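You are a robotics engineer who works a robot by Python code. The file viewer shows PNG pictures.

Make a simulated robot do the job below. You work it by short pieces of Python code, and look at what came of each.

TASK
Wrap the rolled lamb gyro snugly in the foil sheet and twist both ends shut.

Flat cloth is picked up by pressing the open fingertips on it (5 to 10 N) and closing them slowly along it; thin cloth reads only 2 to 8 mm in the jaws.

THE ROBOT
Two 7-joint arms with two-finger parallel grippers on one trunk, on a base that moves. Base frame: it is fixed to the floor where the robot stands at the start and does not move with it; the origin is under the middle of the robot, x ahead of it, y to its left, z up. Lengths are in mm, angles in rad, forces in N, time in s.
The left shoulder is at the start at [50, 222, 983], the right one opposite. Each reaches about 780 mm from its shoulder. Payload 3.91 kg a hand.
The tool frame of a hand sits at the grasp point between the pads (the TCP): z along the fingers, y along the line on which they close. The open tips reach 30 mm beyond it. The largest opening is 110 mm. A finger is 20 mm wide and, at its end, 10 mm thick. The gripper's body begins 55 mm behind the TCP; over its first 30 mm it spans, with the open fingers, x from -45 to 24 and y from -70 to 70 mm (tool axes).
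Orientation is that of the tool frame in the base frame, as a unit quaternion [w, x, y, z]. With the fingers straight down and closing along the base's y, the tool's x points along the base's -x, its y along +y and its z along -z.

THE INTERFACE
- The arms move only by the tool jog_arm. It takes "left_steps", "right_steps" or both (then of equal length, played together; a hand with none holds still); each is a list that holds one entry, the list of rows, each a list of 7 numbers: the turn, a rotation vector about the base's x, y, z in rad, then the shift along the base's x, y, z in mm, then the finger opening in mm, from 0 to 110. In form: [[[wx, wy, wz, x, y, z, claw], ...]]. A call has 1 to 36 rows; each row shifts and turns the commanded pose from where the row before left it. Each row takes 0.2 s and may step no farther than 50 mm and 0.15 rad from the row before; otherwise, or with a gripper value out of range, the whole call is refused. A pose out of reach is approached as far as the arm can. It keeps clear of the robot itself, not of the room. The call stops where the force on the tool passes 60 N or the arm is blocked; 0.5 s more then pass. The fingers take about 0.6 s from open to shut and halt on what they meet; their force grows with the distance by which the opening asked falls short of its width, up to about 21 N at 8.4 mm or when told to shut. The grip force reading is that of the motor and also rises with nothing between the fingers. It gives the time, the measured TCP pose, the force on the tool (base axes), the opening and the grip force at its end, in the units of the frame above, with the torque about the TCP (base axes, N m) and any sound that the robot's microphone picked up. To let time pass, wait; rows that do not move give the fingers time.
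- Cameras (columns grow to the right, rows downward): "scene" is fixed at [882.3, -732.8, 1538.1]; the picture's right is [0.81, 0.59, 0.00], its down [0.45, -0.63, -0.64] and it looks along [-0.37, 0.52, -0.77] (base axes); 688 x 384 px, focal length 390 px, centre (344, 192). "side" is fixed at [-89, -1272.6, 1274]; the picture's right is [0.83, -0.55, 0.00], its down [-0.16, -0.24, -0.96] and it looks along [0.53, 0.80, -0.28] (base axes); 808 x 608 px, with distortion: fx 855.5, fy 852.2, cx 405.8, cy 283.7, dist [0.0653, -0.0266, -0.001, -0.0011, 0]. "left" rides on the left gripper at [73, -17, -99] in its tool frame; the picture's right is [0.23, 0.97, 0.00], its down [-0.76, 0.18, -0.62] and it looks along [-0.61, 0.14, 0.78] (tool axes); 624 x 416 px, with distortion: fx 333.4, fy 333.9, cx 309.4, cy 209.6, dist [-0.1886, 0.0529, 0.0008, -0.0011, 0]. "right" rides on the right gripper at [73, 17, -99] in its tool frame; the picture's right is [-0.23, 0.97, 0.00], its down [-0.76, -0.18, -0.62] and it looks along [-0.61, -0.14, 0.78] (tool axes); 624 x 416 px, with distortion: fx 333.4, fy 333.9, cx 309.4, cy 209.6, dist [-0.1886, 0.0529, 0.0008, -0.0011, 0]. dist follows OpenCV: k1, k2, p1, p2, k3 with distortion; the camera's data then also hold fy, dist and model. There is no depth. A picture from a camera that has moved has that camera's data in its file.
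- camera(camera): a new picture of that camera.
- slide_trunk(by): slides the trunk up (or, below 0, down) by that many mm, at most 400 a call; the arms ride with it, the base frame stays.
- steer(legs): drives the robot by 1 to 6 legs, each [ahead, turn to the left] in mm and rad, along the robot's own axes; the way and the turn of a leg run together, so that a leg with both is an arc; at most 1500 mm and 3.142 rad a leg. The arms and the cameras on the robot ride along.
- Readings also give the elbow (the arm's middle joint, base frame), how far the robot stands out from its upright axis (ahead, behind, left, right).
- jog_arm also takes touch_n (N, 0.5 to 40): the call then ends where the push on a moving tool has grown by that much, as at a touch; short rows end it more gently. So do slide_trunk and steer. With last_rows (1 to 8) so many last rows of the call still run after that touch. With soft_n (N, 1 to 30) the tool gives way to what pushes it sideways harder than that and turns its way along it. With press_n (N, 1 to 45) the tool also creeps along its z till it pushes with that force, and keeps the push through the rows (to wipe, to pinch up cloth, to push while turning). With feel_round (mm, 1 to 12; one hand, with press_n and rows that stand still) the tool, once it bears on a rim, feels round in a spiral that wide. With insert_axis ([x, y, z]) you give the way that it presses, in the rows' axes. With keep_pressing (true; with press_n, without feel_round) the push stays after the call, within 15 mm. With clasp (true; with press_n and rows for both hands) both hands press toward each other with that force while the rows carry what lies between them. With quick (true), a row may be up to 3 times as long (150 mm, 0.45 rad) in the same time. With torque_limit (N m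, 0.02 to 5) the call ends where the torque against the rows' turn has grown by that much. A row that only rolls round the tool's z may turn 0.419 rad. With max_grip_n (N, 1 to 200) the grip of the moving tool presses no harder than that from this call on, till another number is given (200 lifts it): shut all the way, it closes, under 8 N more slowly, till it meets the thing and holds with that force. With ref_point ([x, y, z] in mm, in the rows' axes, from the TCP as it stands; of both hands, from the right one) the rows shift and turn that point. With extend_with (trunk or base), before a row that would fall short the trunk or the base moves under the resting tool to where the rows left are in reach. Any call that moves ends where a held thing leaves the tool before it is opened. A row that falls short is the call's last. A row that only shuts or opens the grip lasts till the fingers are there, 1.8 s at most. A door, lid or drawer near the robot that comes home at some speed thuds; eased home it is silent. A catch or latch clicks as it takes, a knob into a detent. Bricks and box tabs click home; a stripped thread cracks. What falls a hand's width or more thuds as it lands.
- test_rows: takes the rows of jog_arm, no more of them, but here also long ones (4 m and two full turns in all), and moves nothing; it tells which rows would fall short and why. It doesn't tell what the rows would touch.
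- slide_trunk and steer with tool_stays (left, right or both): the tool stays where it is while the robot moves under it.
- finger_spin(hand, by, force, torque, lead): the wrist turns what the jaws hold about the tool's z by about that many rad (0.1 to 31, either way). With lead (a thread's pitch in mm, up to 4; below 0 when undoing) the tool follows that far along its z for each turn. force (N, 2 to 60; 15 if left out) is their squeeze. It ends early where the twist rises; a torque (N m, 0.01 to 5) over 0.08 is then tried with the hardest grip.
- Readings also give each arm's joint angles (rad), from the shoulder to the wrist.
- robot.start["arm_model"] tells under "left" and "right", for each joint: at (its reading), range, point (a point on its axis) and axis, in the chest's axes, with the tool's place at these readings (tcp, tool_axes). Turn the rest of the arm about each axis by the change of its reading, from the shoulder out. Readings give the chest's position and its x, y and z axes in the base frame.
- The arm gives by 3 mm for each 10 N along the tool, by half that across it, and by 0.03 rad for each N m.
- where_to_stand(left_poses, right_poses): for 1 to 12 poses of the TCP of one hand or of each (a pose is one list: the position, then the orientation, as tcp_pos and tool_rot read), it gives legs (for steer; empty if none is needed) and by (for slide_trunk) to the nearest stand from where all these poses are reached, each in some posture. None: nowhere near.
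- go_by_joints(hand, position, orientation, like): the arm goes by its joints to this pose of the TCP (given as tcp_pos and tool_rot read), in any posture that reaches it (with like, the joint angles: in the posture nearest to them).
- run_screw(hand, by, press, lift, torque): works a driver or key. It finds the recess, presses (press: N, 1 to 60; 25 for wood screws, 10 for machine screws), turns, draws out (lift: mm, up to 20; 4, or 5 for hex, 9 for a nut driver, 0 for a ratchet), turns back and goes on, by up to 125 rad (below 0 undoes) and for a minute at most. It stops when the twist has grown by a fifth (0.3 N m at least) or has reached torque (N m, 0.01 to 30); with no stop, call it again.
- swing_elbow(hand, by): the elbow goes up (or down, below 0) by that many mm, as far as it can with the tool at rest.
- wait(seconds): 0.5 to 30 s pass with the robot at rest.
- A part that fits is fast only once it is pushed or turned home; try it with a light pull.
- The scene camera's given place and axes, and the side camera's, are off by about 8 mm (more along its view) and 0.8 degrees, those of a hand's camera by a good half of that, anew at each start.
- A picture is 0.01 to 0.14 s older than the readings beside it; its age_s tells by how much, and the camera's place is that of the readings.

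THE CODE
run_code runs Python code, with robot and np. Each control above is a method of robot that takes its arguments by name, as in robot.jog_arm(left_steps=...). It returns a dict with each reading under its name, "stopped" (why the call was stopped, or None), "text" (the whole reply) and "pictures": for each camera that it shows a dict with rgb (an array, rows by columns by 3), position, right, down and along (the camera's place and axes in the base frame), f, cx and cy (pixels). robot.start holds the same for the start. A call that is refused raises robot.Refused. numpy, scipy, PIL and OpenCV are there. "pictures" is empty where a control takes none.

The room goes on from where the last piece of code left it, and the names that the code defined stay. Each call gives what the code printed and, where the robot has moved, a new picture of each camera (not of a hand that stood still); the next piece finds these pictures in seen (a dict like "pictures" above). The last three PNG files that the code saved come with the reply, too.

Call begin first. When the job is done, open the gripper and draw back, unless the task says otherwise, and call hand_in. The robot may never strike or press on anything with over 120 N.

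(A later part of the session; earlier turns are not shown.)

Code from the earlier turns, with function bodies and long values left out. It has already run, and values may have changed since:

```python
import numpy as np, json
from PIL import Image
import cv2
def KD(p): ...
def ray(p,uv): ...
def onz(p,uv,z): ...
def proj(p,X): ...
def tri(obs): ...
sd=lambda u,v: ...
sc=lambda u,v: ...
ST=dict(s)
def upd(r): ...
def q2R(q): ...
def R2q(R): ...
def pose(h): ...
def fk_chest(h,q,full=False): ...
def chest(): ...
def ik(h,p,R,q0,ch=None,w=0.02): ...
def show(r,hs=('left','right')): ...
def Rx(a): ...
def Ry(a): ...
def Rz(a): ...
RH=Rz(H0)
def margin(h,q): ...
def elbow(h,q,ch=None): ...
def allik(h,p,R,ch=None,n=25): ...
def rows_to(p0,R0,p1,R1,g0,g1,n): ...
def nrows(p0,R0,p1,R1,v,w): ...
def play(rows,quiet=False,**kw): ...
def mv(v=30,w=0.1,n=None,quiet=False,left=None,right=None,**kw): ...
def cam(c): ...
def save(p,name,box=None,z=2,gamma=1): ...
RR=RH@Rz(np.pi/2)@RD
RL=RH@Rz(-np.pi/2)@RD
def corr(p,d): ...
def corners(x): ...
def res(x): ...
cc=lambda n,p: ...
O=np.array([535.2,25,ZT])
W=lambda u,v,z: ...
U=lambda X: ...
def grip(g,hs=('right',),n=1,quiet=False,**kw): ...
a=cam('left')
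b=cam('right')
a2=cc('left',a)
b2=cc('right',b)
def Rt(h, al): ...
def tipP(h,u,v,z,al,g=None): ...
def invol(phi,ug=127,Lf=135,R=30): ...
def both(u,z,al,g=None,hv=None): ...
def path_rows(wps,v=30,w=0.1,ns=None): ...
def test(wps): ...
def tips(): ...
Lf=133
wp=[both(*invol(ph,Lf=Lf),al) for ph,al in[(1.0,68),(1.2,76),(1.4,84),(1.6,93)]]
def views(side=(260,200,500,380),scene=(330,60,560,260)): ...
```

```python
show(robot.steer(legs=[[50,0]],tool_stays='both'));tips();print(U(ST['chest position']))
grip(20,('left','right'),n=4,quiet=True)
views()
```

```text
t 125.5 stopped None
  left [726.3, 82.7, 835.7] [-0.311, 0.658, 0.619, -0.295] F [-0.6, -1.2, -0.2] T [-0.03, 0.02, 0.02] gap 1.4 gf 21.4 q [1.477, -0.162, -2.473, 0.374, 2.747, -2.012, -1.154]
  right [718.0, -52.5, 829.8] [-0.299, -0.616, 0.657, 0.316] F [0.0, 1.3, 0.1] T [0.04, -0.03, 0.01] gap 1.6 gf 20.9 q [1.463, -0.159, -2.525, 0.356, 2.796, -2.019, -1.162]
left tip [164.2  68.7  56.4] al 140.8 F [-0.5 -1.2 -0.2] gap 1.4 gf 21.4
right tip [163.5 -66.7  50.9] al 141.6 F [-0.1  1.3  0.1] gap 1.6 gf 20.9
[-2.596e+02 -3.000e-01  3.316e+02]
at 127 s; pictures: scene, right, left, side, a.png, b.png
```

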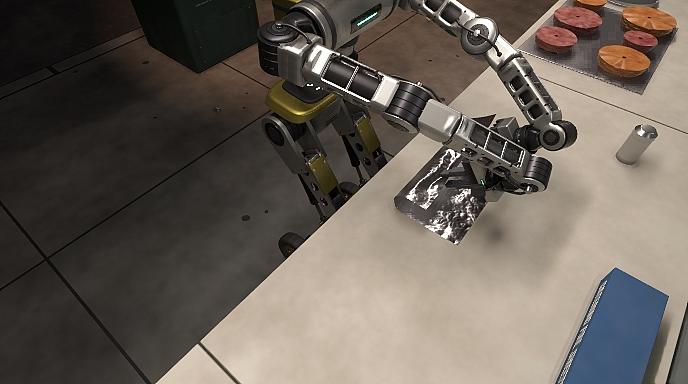

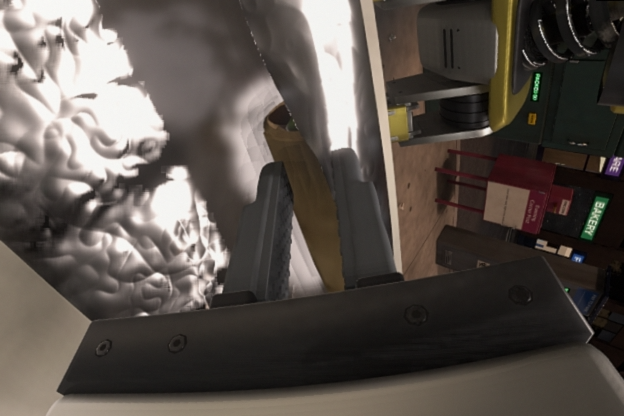

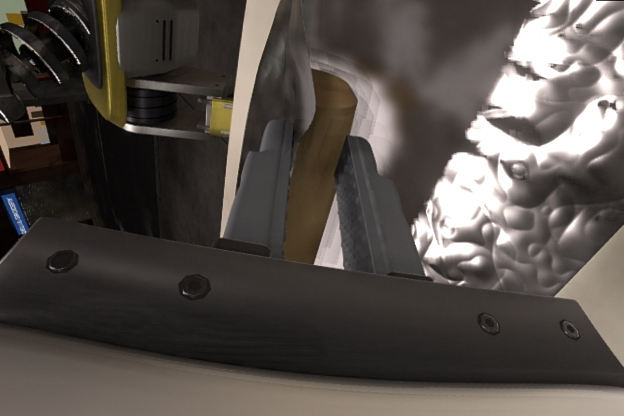

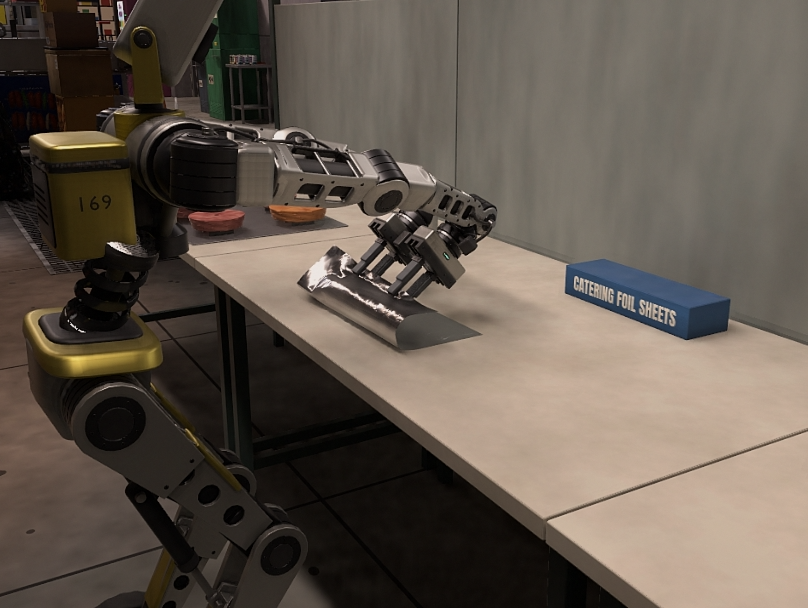

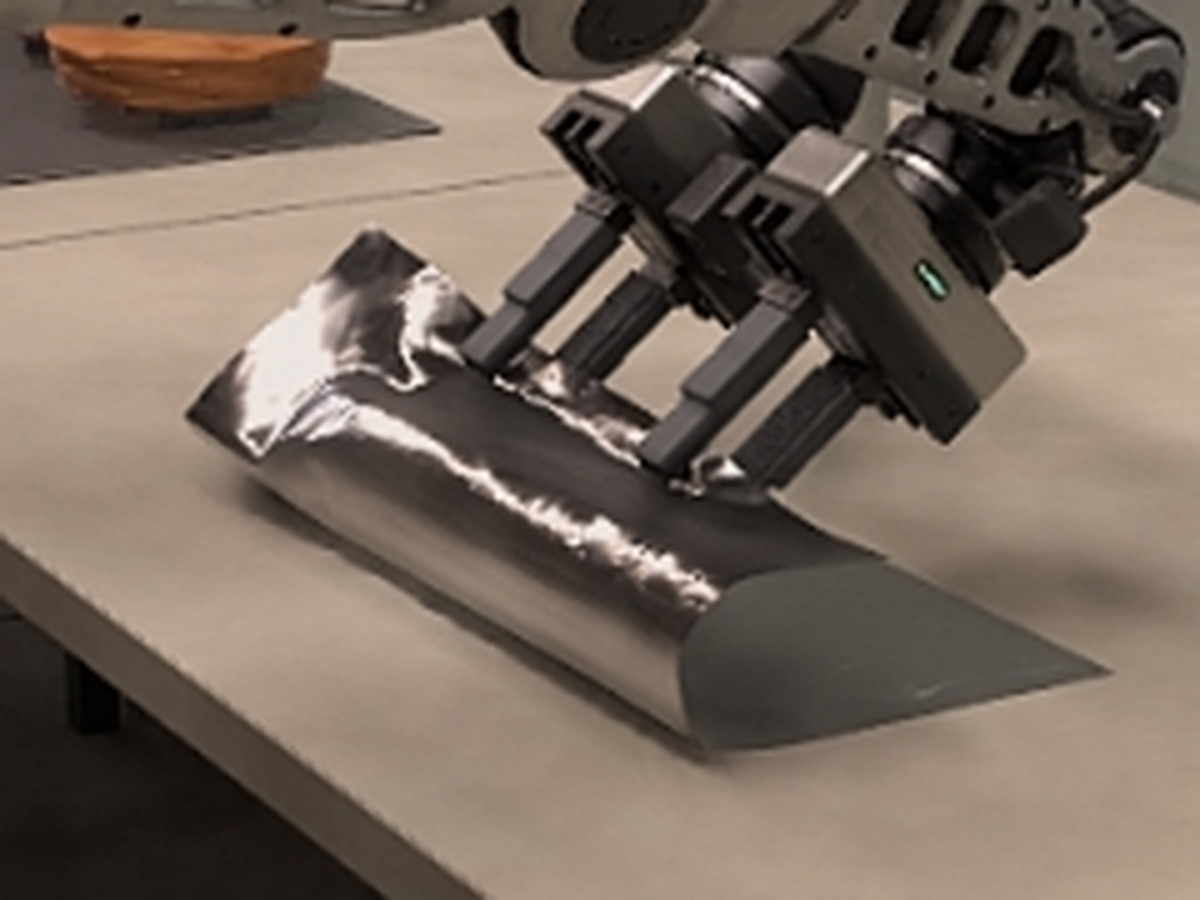

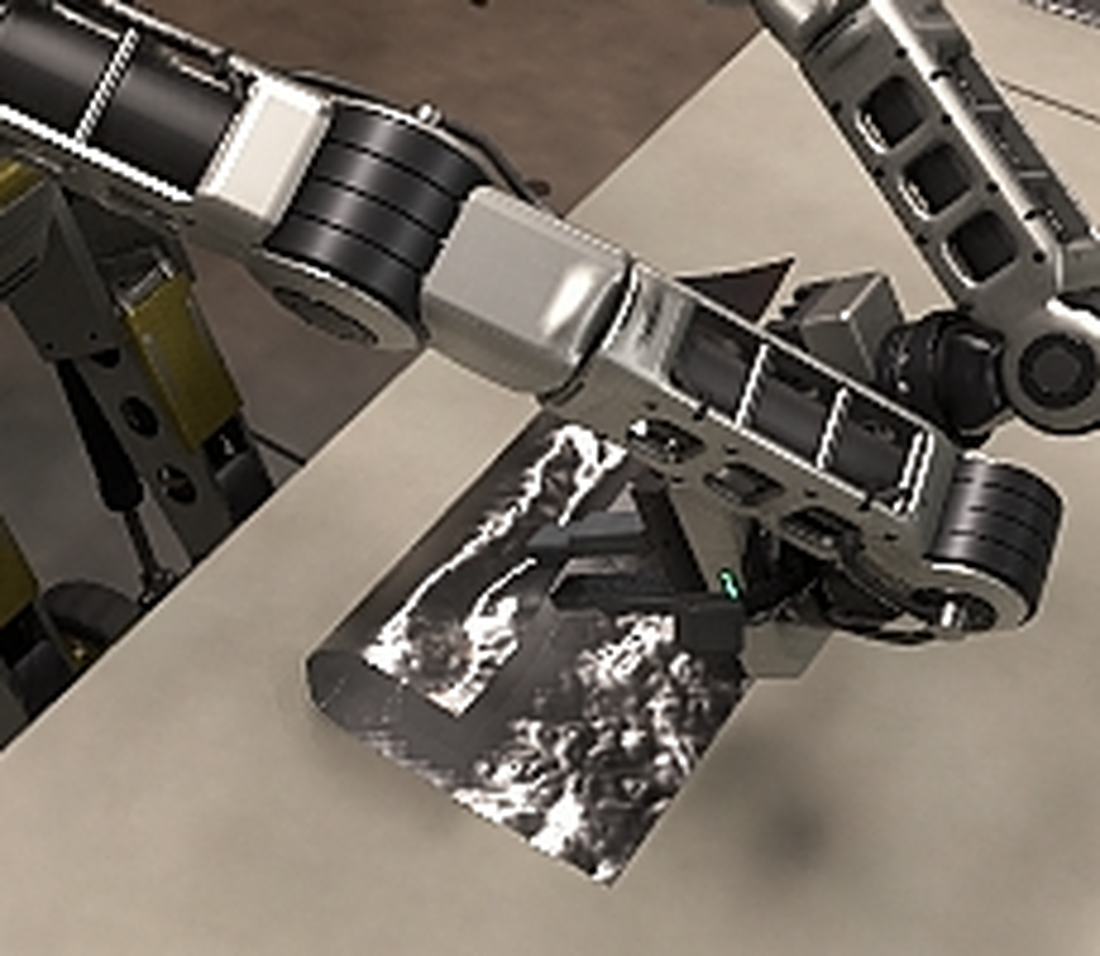

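```python
play(path_rows([both(178,62,128),both(195,80,112)],v=5,w=0.05),quiet=True);tips()
play(path_rows([both(190,150,90,60,hv={'left':190,'right':-190})],v=20),quiet=True);tips()
print(ST['left_joint angles'],ST['right_joint angles'])
views()
```

```text
left tip [193.8  68.5  80.1] al 112.1 F [0.1 0.2 0.3] gap 20.3 gf 0.1
right tip [195.3 -66.2  79.9] al 112.1 F [-0.1  0.7  0.5] gap 20.4 gf 0.0
left tip [190.  191.6 149.4] al 89.8 F [-0.2  0.1  1.3] gap 59.6 gf 0.1
right tip [ 189.3 -191.7  150.3] al 90.0 F [-0.   0.7  0. ] gap 60.2 gf 0.2
[2.133, 0.656, -2.203, 1.759, 1.965, -1.251, -0.677] [2.093, 0.709, -2.142, 1.777, 1.922, -1.3, -0.66]
at 132 s; pictures: scene, right, left, side, a.png, b.png
```

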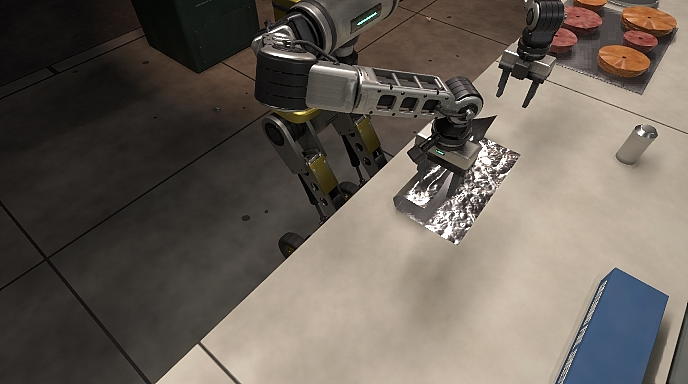

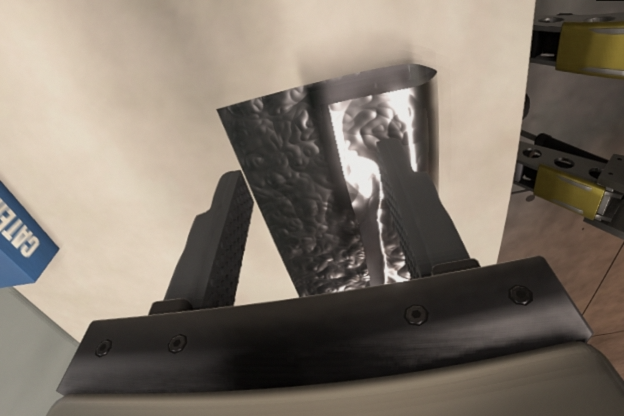

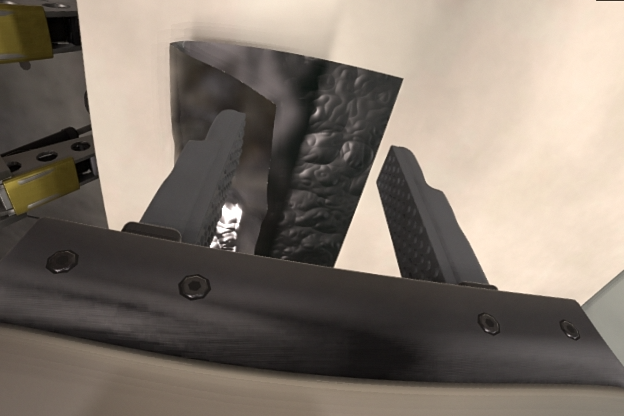

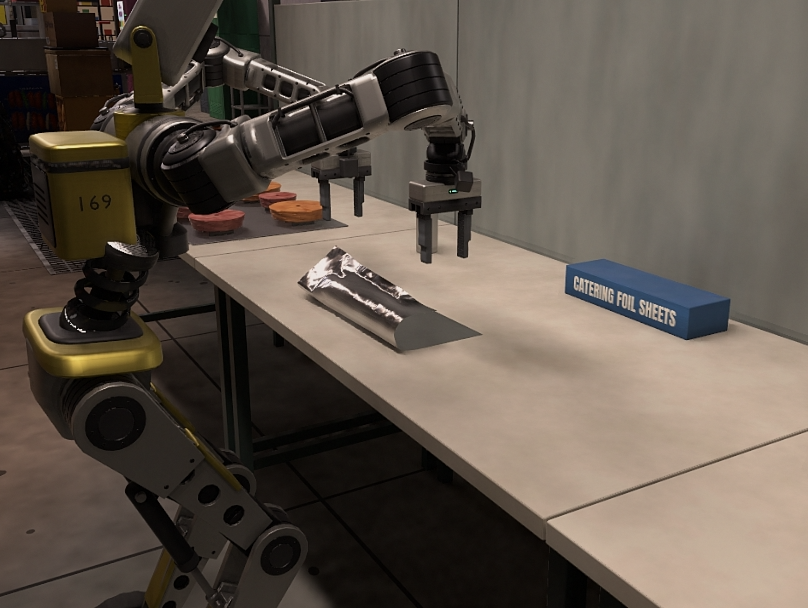

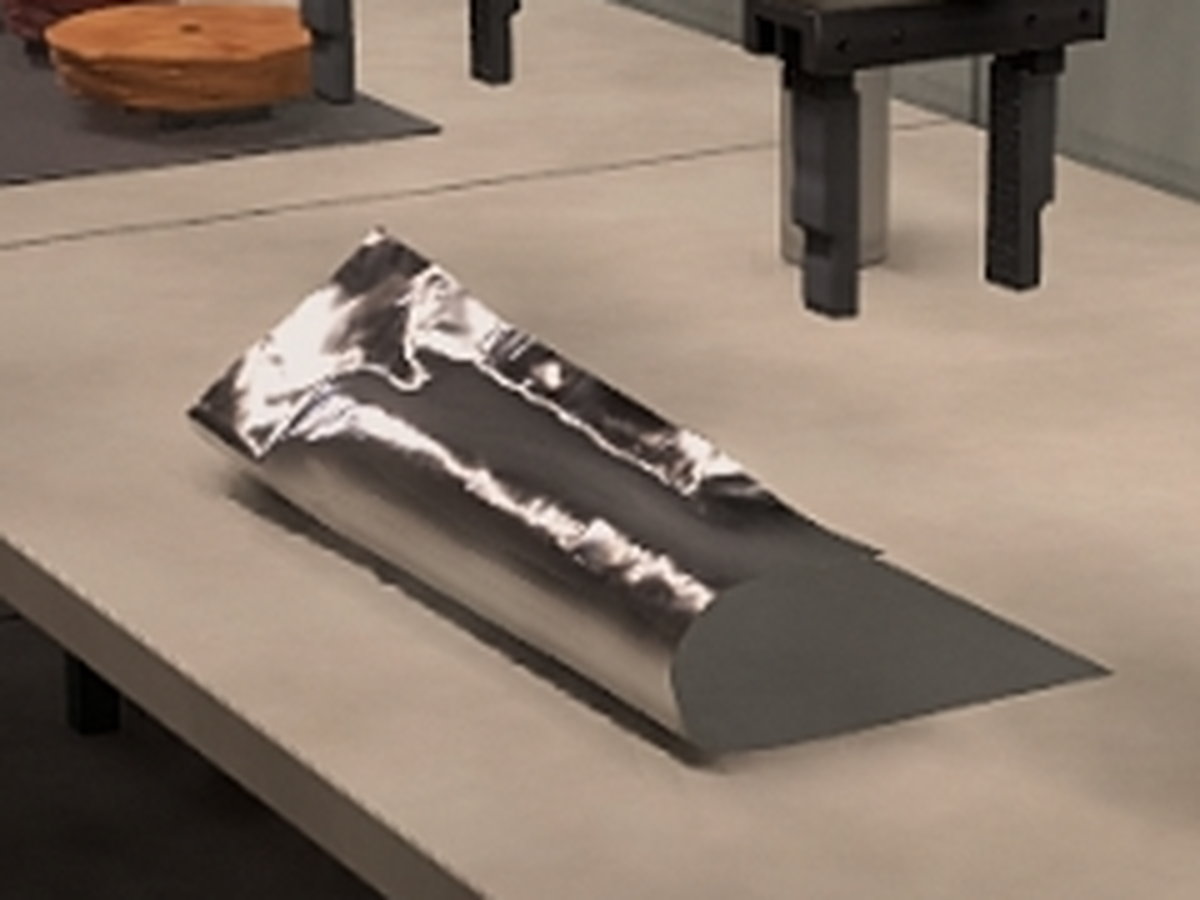

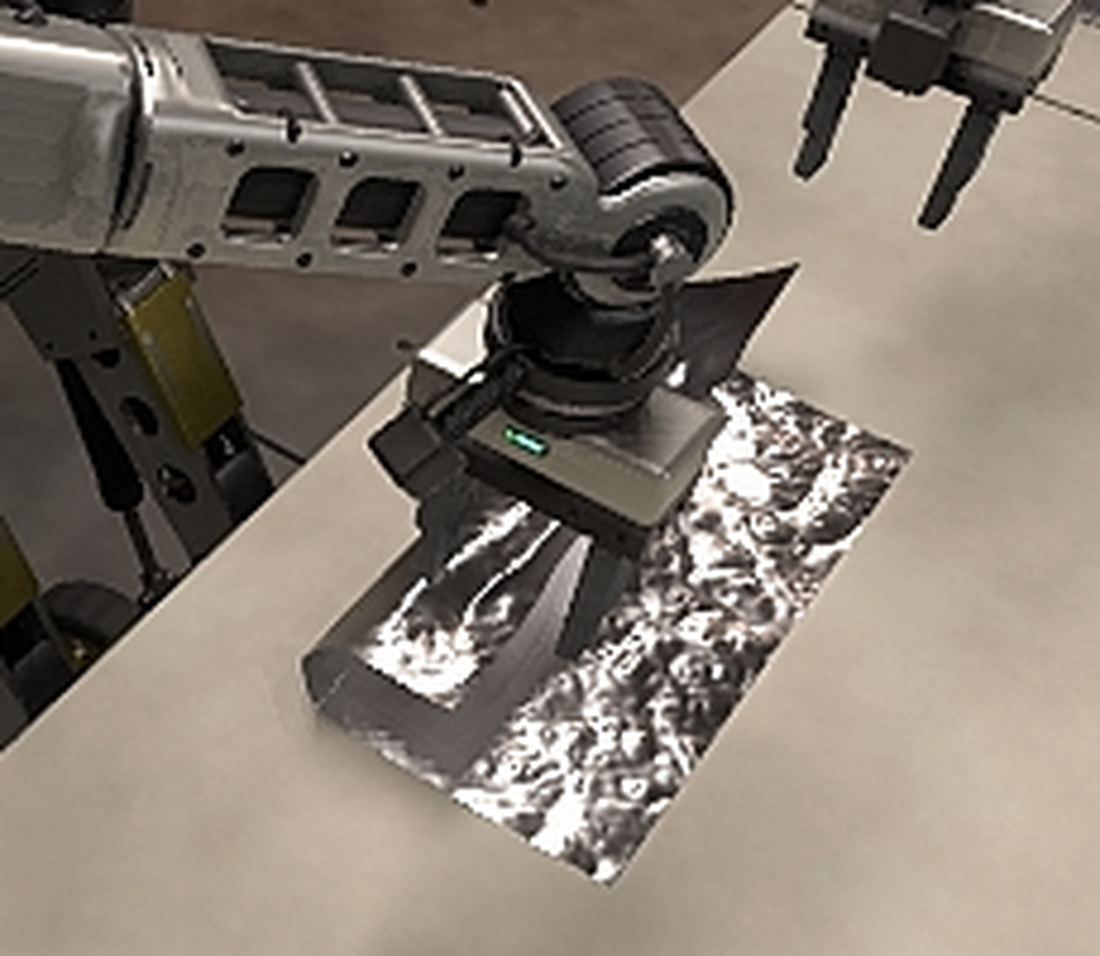

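```python
def Rin(h,beta):
    return RH@Rx(-np.radians(beta) if h=='left' else np.radians(beta))@RH.T@(RL if h=='left' else RR)
def endlook(u,v=270,z=100,beta=55,vc=0):
    w1={h:(W(u,vc+sg*(v-20),190),Rin(h,20),110) for h,sg in(('left',1),('right',-1))}
    w2={h:(W(u,vc+sg*v,z),Rin(h,beta),110) for h,sg in(('left',1),('right',-1))}
    play(path_rows([w1,w2],v=25),quiet=True)
def hv(box=(140,0,490,260)):
    global a,b,a2,b2
    a=cam('left');b=cam('right');a2=cc('left',a);b2=cc('right',b)
    save(a,'a.png',box,3.5,0.75);save(b,'b.png',box,3.5,0.75)
endlook(145);hv();print(ST['left_joint angles'],ST['right_joint angles'])
```

```text
[1.628, 1.264, -2.037, 1.646, 2.641, -1.042, -1.731] [1.613, 1.302, -2.019, 1.663, 2.62, -1.04, -1.719]
at 135 s; pictures: scene, right, left, side, a.png, b.png
```

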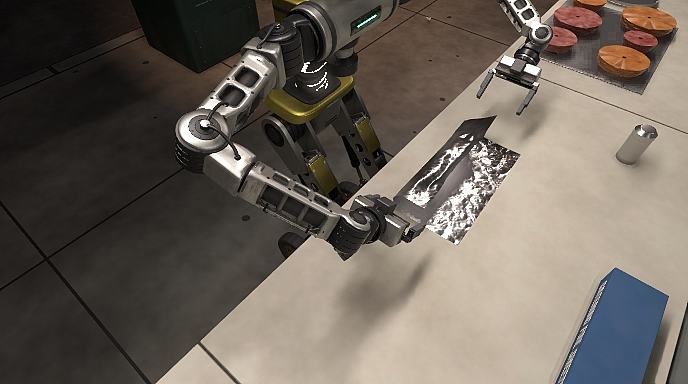

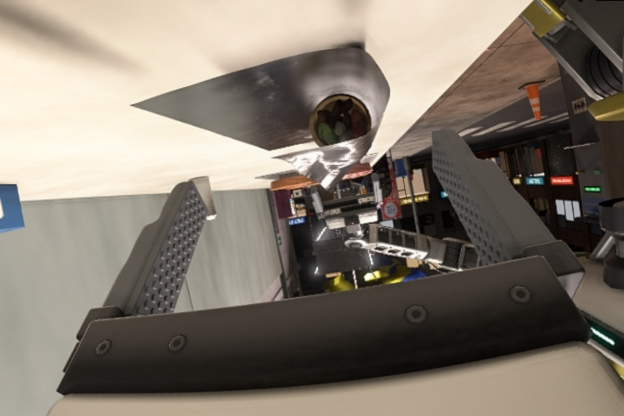

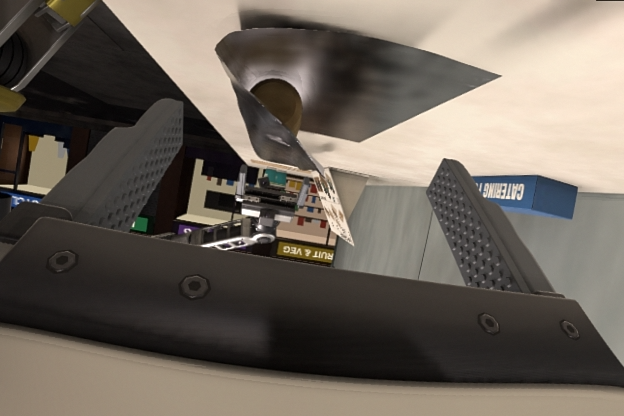

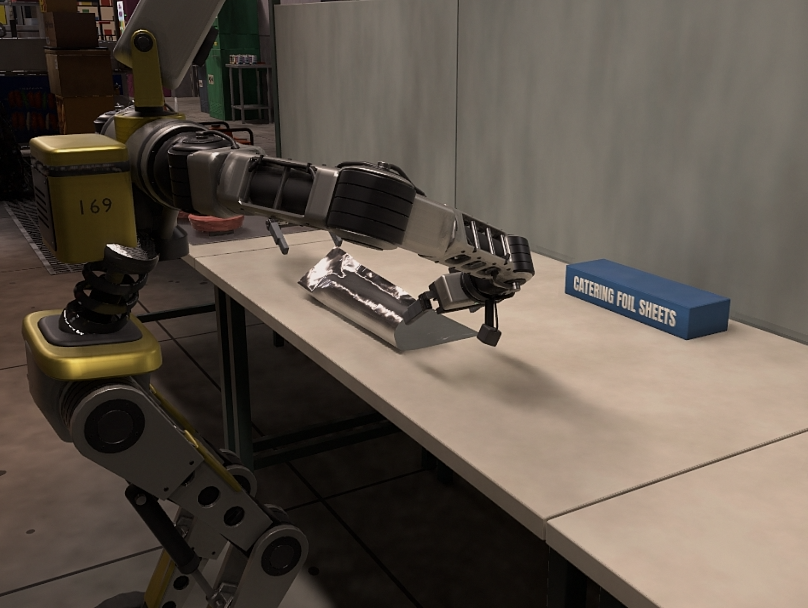

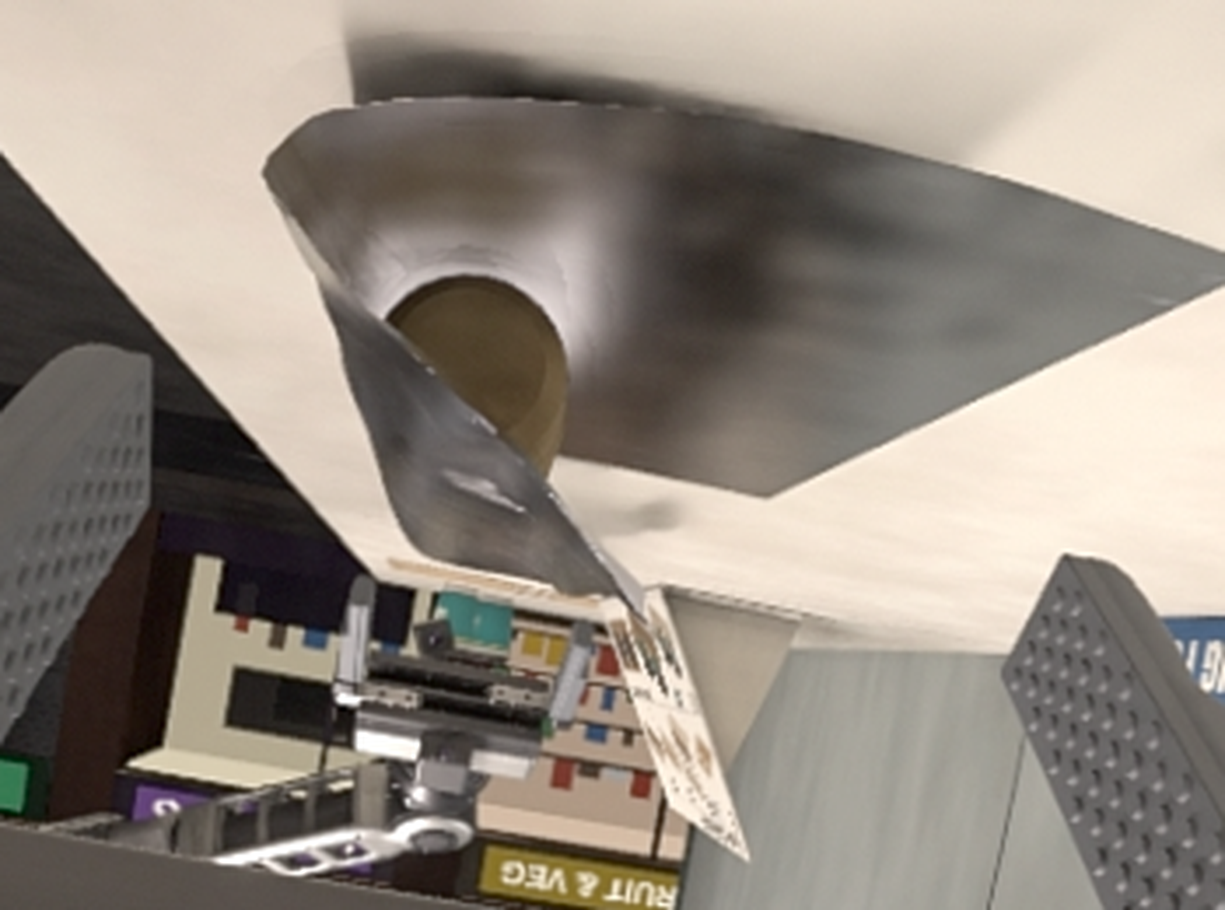

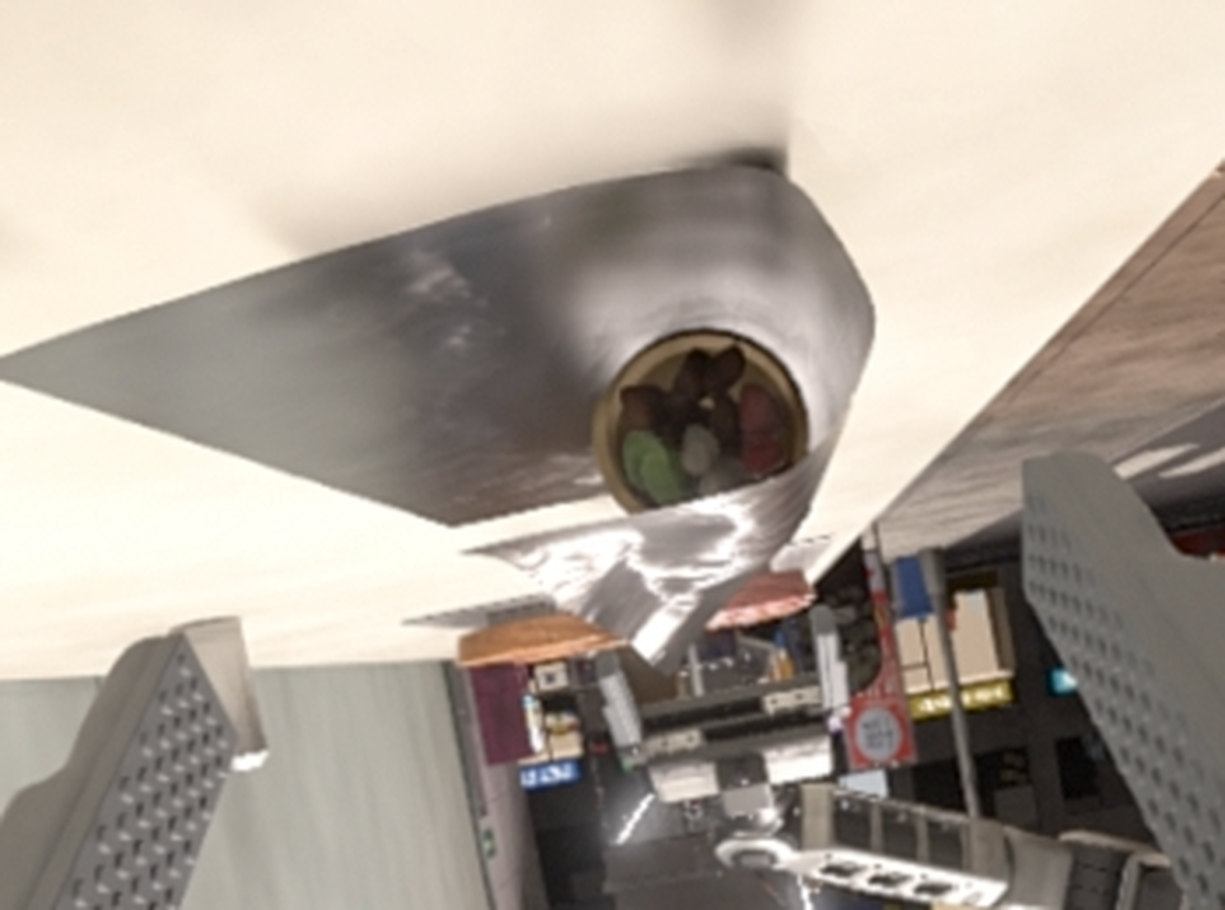

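```python
from PIL import ImageDraw
def rect(p,f,ar,br,sc=4,gamma=.75,step=20):
    A=np.arange(ar[0],ar[1],1/sc);B=np.arange(br[1],br[0],-1/sc)
    AA,BB=np.meshgrid(A,B);X=f(AA.ravel(),BB.ravel())
    X=O+X@RH.T
    K,D=KD(p);c=(X-p['position'])@np.array([p['right'],p['down'],p['along']]).T
    x=c[:,0]/c[:,2];y=c[:,1]/c[:,2];r2=x*x+y*y;k=1+D[0]*r2+D[1]*r2*r2
    uu=K[0,0]*(x*k+2*D[2]*x*y+D[3]*(r2+2*x*x))+K[0,2];vv=K[1,1]*(y*k+D[2]*(r2+2*y*y)+2*D[3]*x*y)+K[1,2]
    uu[c[:,2]<=0]=-10
    im=cv2.remap(p['rgb'],uu.reshape(AA.shape).astype(np.float32),vv.reshape(AA.shape).astype(np.float32),cv2.INTER_CUBIC)
    im=Image.fromarray((255*(im/255.)**gamma).astype(np.uint8));d=ImageDraw.Draw(im,'RGBA')
    for t in range(int(np.ceil(ar[0]/step)*step),int(ar[1]),step):
        d.line([((t-ar[0])*sc,0),((t-ar[0])*sc,im.height)],fill=(0,200,255,70));d.text(((t-ar[0])*sc+2,im.height-12),str(t),fill=(255,0,0,255))
    for t in range(int(np.ceil(br[0]/step)*step),int(br[1]),step):
        d.line([(0,(br[1]-t)*sc),(im.width,(br[1]-t)*sc)],fill=(0,200,255,70));d.text((2,(br[1]-t)*sc-11),str(t),fill=(255,0,0,255))
    return im
def secv(p,v,ur=(70,290),zr=(-15,115),sc=3): return rect(p,lambda A,B:np.c_[A,np.full_like(A,v),B],ur,zr,sc)
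def topv(p,z,ur=(60,300),vr=(-220,220),sc=3): return rect(p,lambda A,B:np.c_[B,-A,np.full_like(A,z)],(-vr[1],-vr[0]),ur,sc)
def grid(ims,name,cols=2):
    w=max(i.width for i in ims);h=max(i.height for i in ims);G=Image.new('RGB',(cols*(w+4),((len(ims)-1)//cols+1)*(h+4)))
    for k,i in enumerate(ims): G.paste(i,((k%cols)*(w+4),(k//cols)*(h+4)))
    G.save(name)
grid([secv(a2,190),secv(a2,82),secv(b2,-186),secv(b2,-80)],'a.png')
print(tri([(a2,(140+643/3.5,615/3.5)),(cc('side',seen['side']),(260+378/5,200+228/5))]), U(tri([(a2,(140+643/3.5,615/3.5)),(cc('side',seen['side']),(260+378/5,200+228/5))])[0]))
```

```text
(array([709.5, 194.7, 855.1]), [3.5, 3.5]) [164.2 179.5  94.8]
at 135 s; pictures: a.png
```

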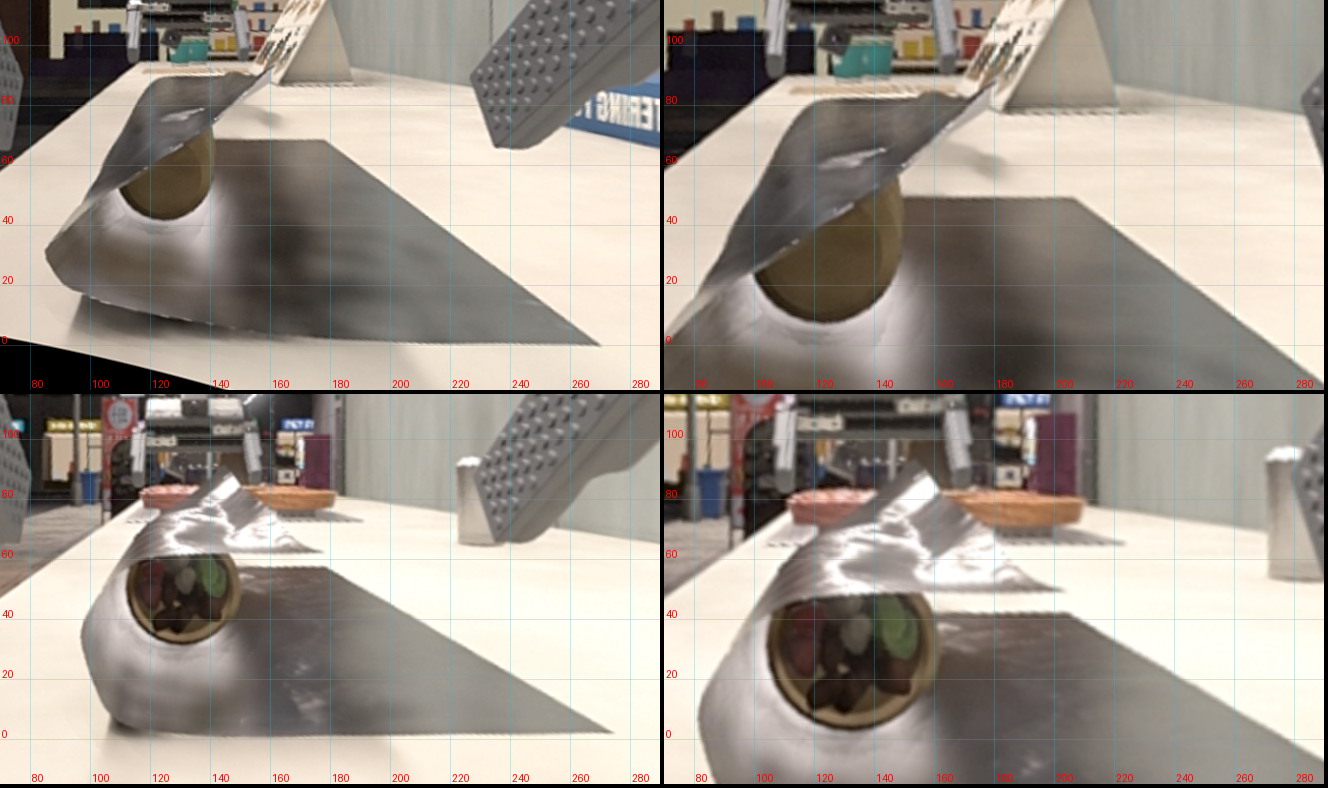

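```python
play(path_rows([{h:(W(145,sg*230,190),Rin(h,15),80) for h,sg in(('left',1),('right',-1))}],v=25),quiet=True)
show(robot.steer(legs=[[40,0]]),());print(U(ST['chest position']))
HV={'left':62.,'right':-62.}
UG={'left':124.,'right':130.}
def bu(du,z,al,g=None): return {h:tipP(h,UG[h]+du,HV[h],z,np.radians(al),g) for h in HV}
play(path_rows([bu(0,140,90,80),bu(0,95,90,80)],v=20),quiet=True);tips()
play(path_rows([bu(0,50,90,80)],v=4),quiet=True);tips()
views()
```

```text
t 137.6 stopped None
[-220.     0.6  330.1]
left tip [125.4  62.2  93.6] al 89.8 F [-0.2  0.2 -0.7] gap 79.9 gf 0.0
right tip [128.4 -62.4  96.1] al 90.1 F [-0.1  0.6  0. ] gap 79.8 gf 0.0
left tip [122.7  60.   52. ] al 90.2 F [-0.3 -0.9  0.1] gap 79.9 gf 0.1
right tip [130.9 -61.   50.9] al 89.8 F [-0.5  0.2  0. ] gap 79.8 gf 0.1
at 143 s; pictures: scene, right, left, side, a.png, b.png
```

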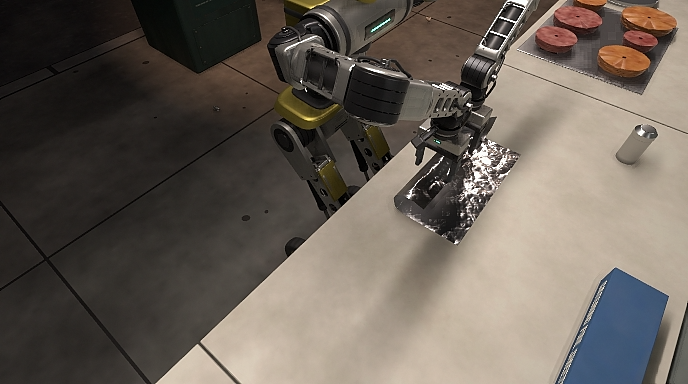

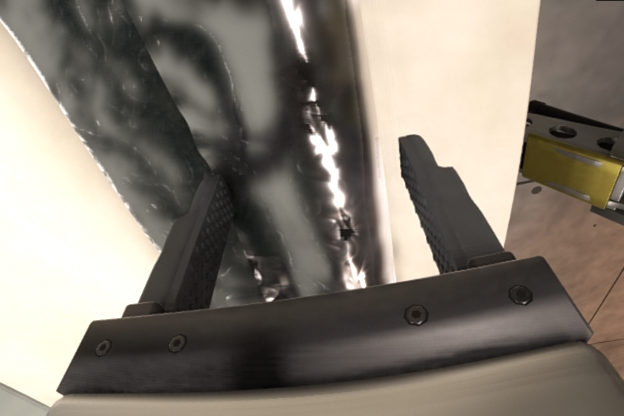

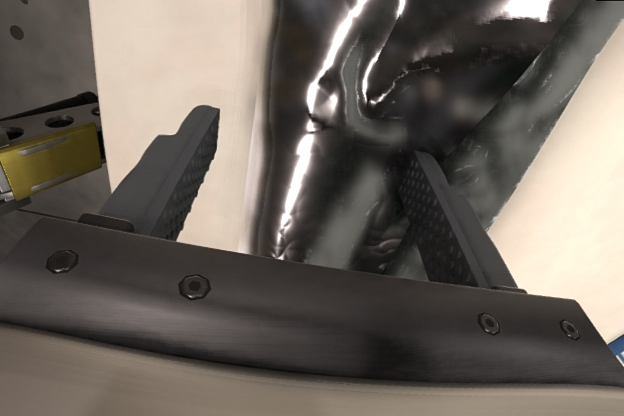

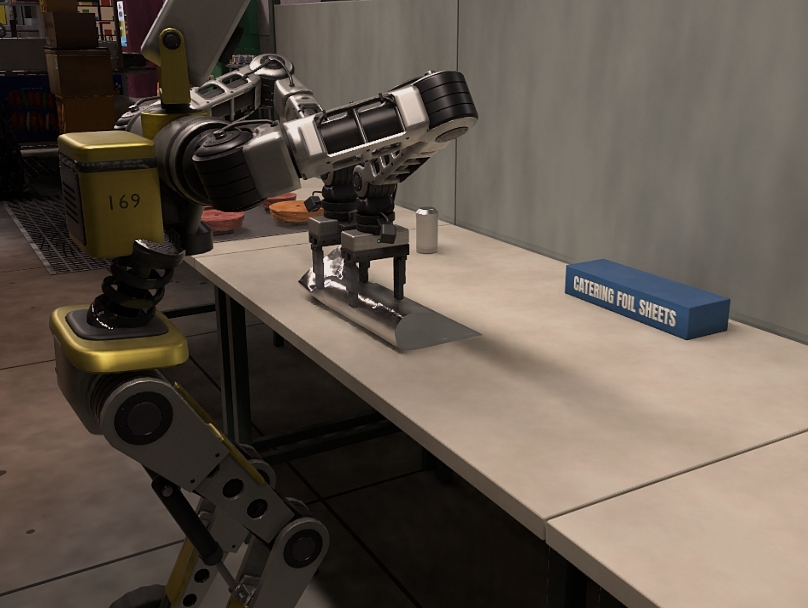

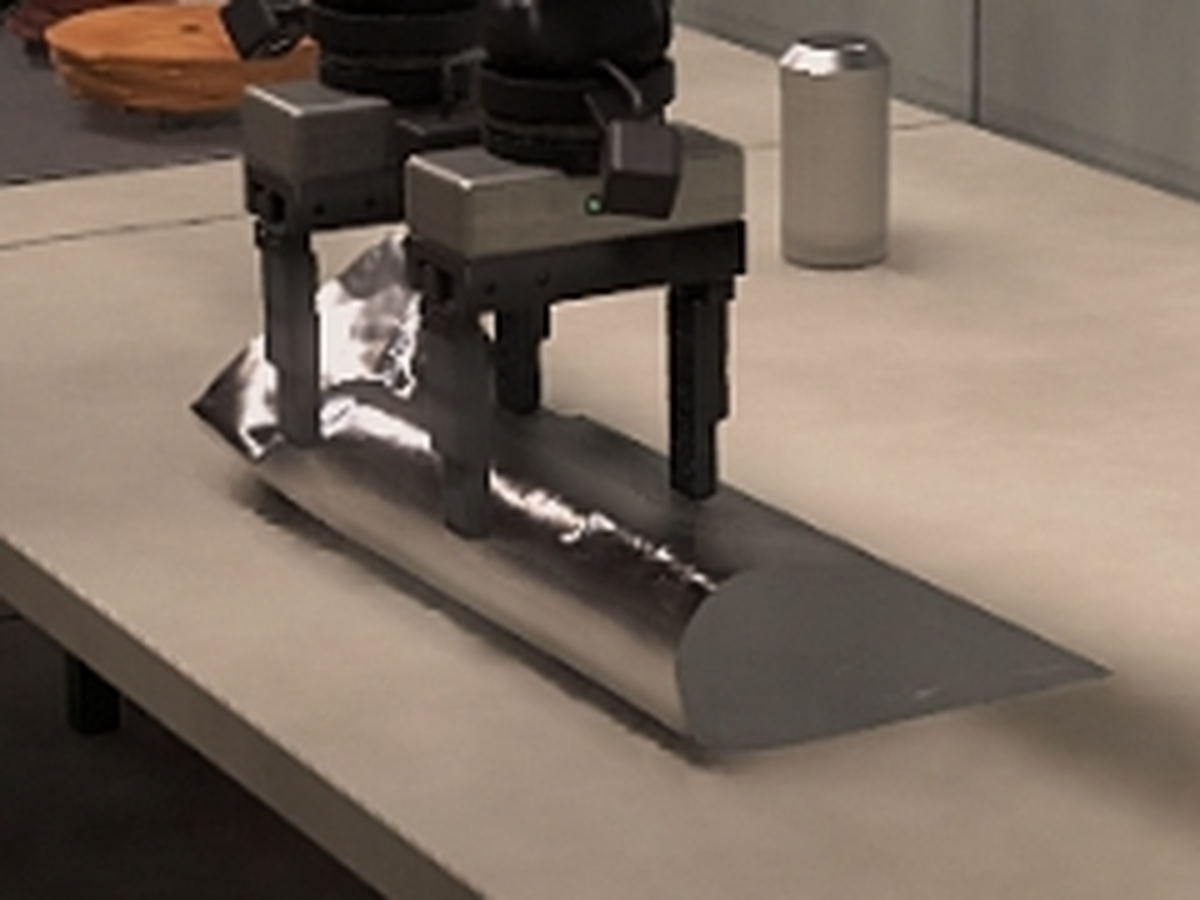

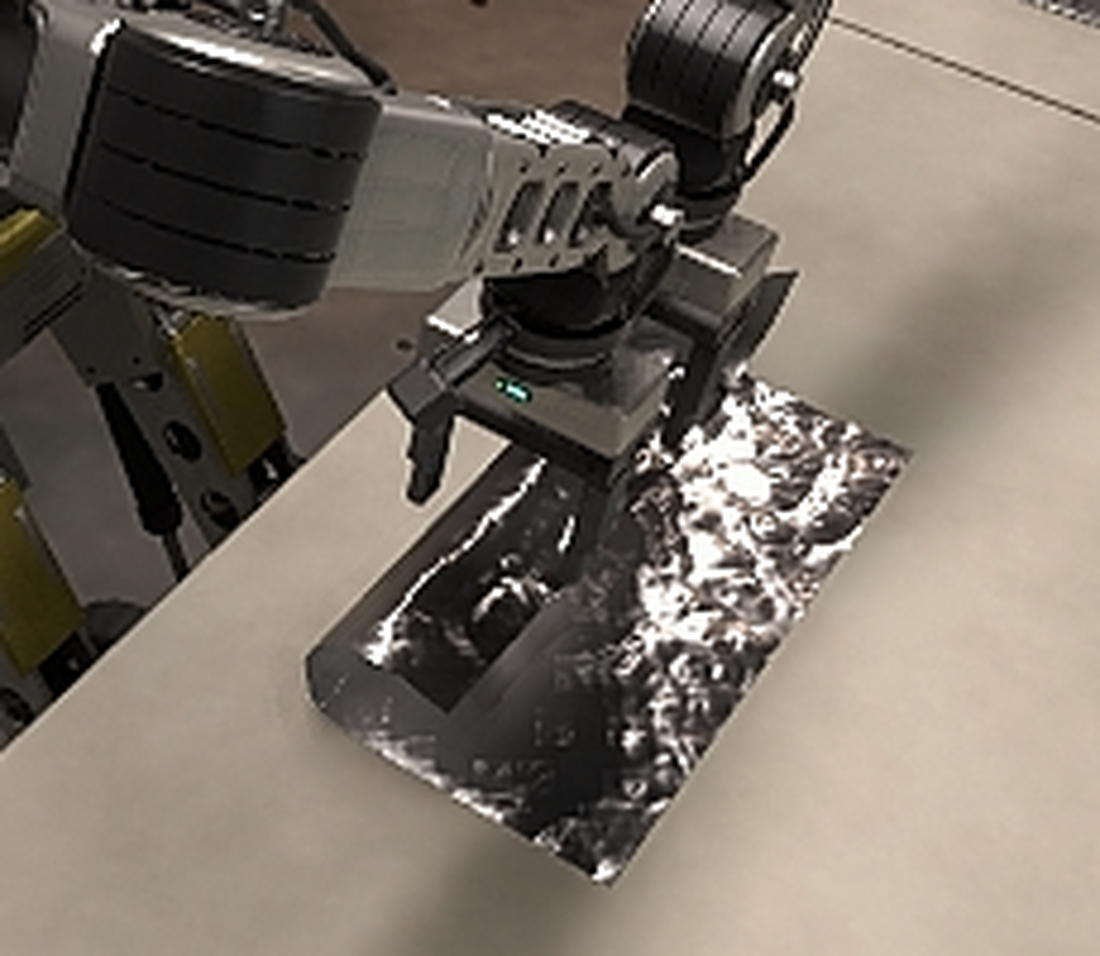

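```python
play(path_rows([bu(0,40,90,72),bu(0,28,90,67),bu(0,14,90,66)],v=3),quiet=True);tips()
grip(0,('left','right'),quiet=True,max_grip_n=8);robot.wait(seconds=0.5);tips()
views()
```

```text
left tip [125.5  62.7  13.7] al 90.2 F [-0.5 -0.   0.2] gap 67.1 gf 0.0
right tip [129.3 -62.6  12.9] al 89.9 F [ 0.  -0.1 -1. ] gap 65.9 gf 0.0
left tip [125.7  62.8  13.7] al 90.2 F [0.7 0.1 0.5] gap 60.5 gf 8.3
right tip [129.  -62.5  13. ] al 89.9 F [-0.4 -0.6  0.2] gap 63.0 gf 7.2
at 148 s; pictures: scene, right, left, side, a.png, b.png
```

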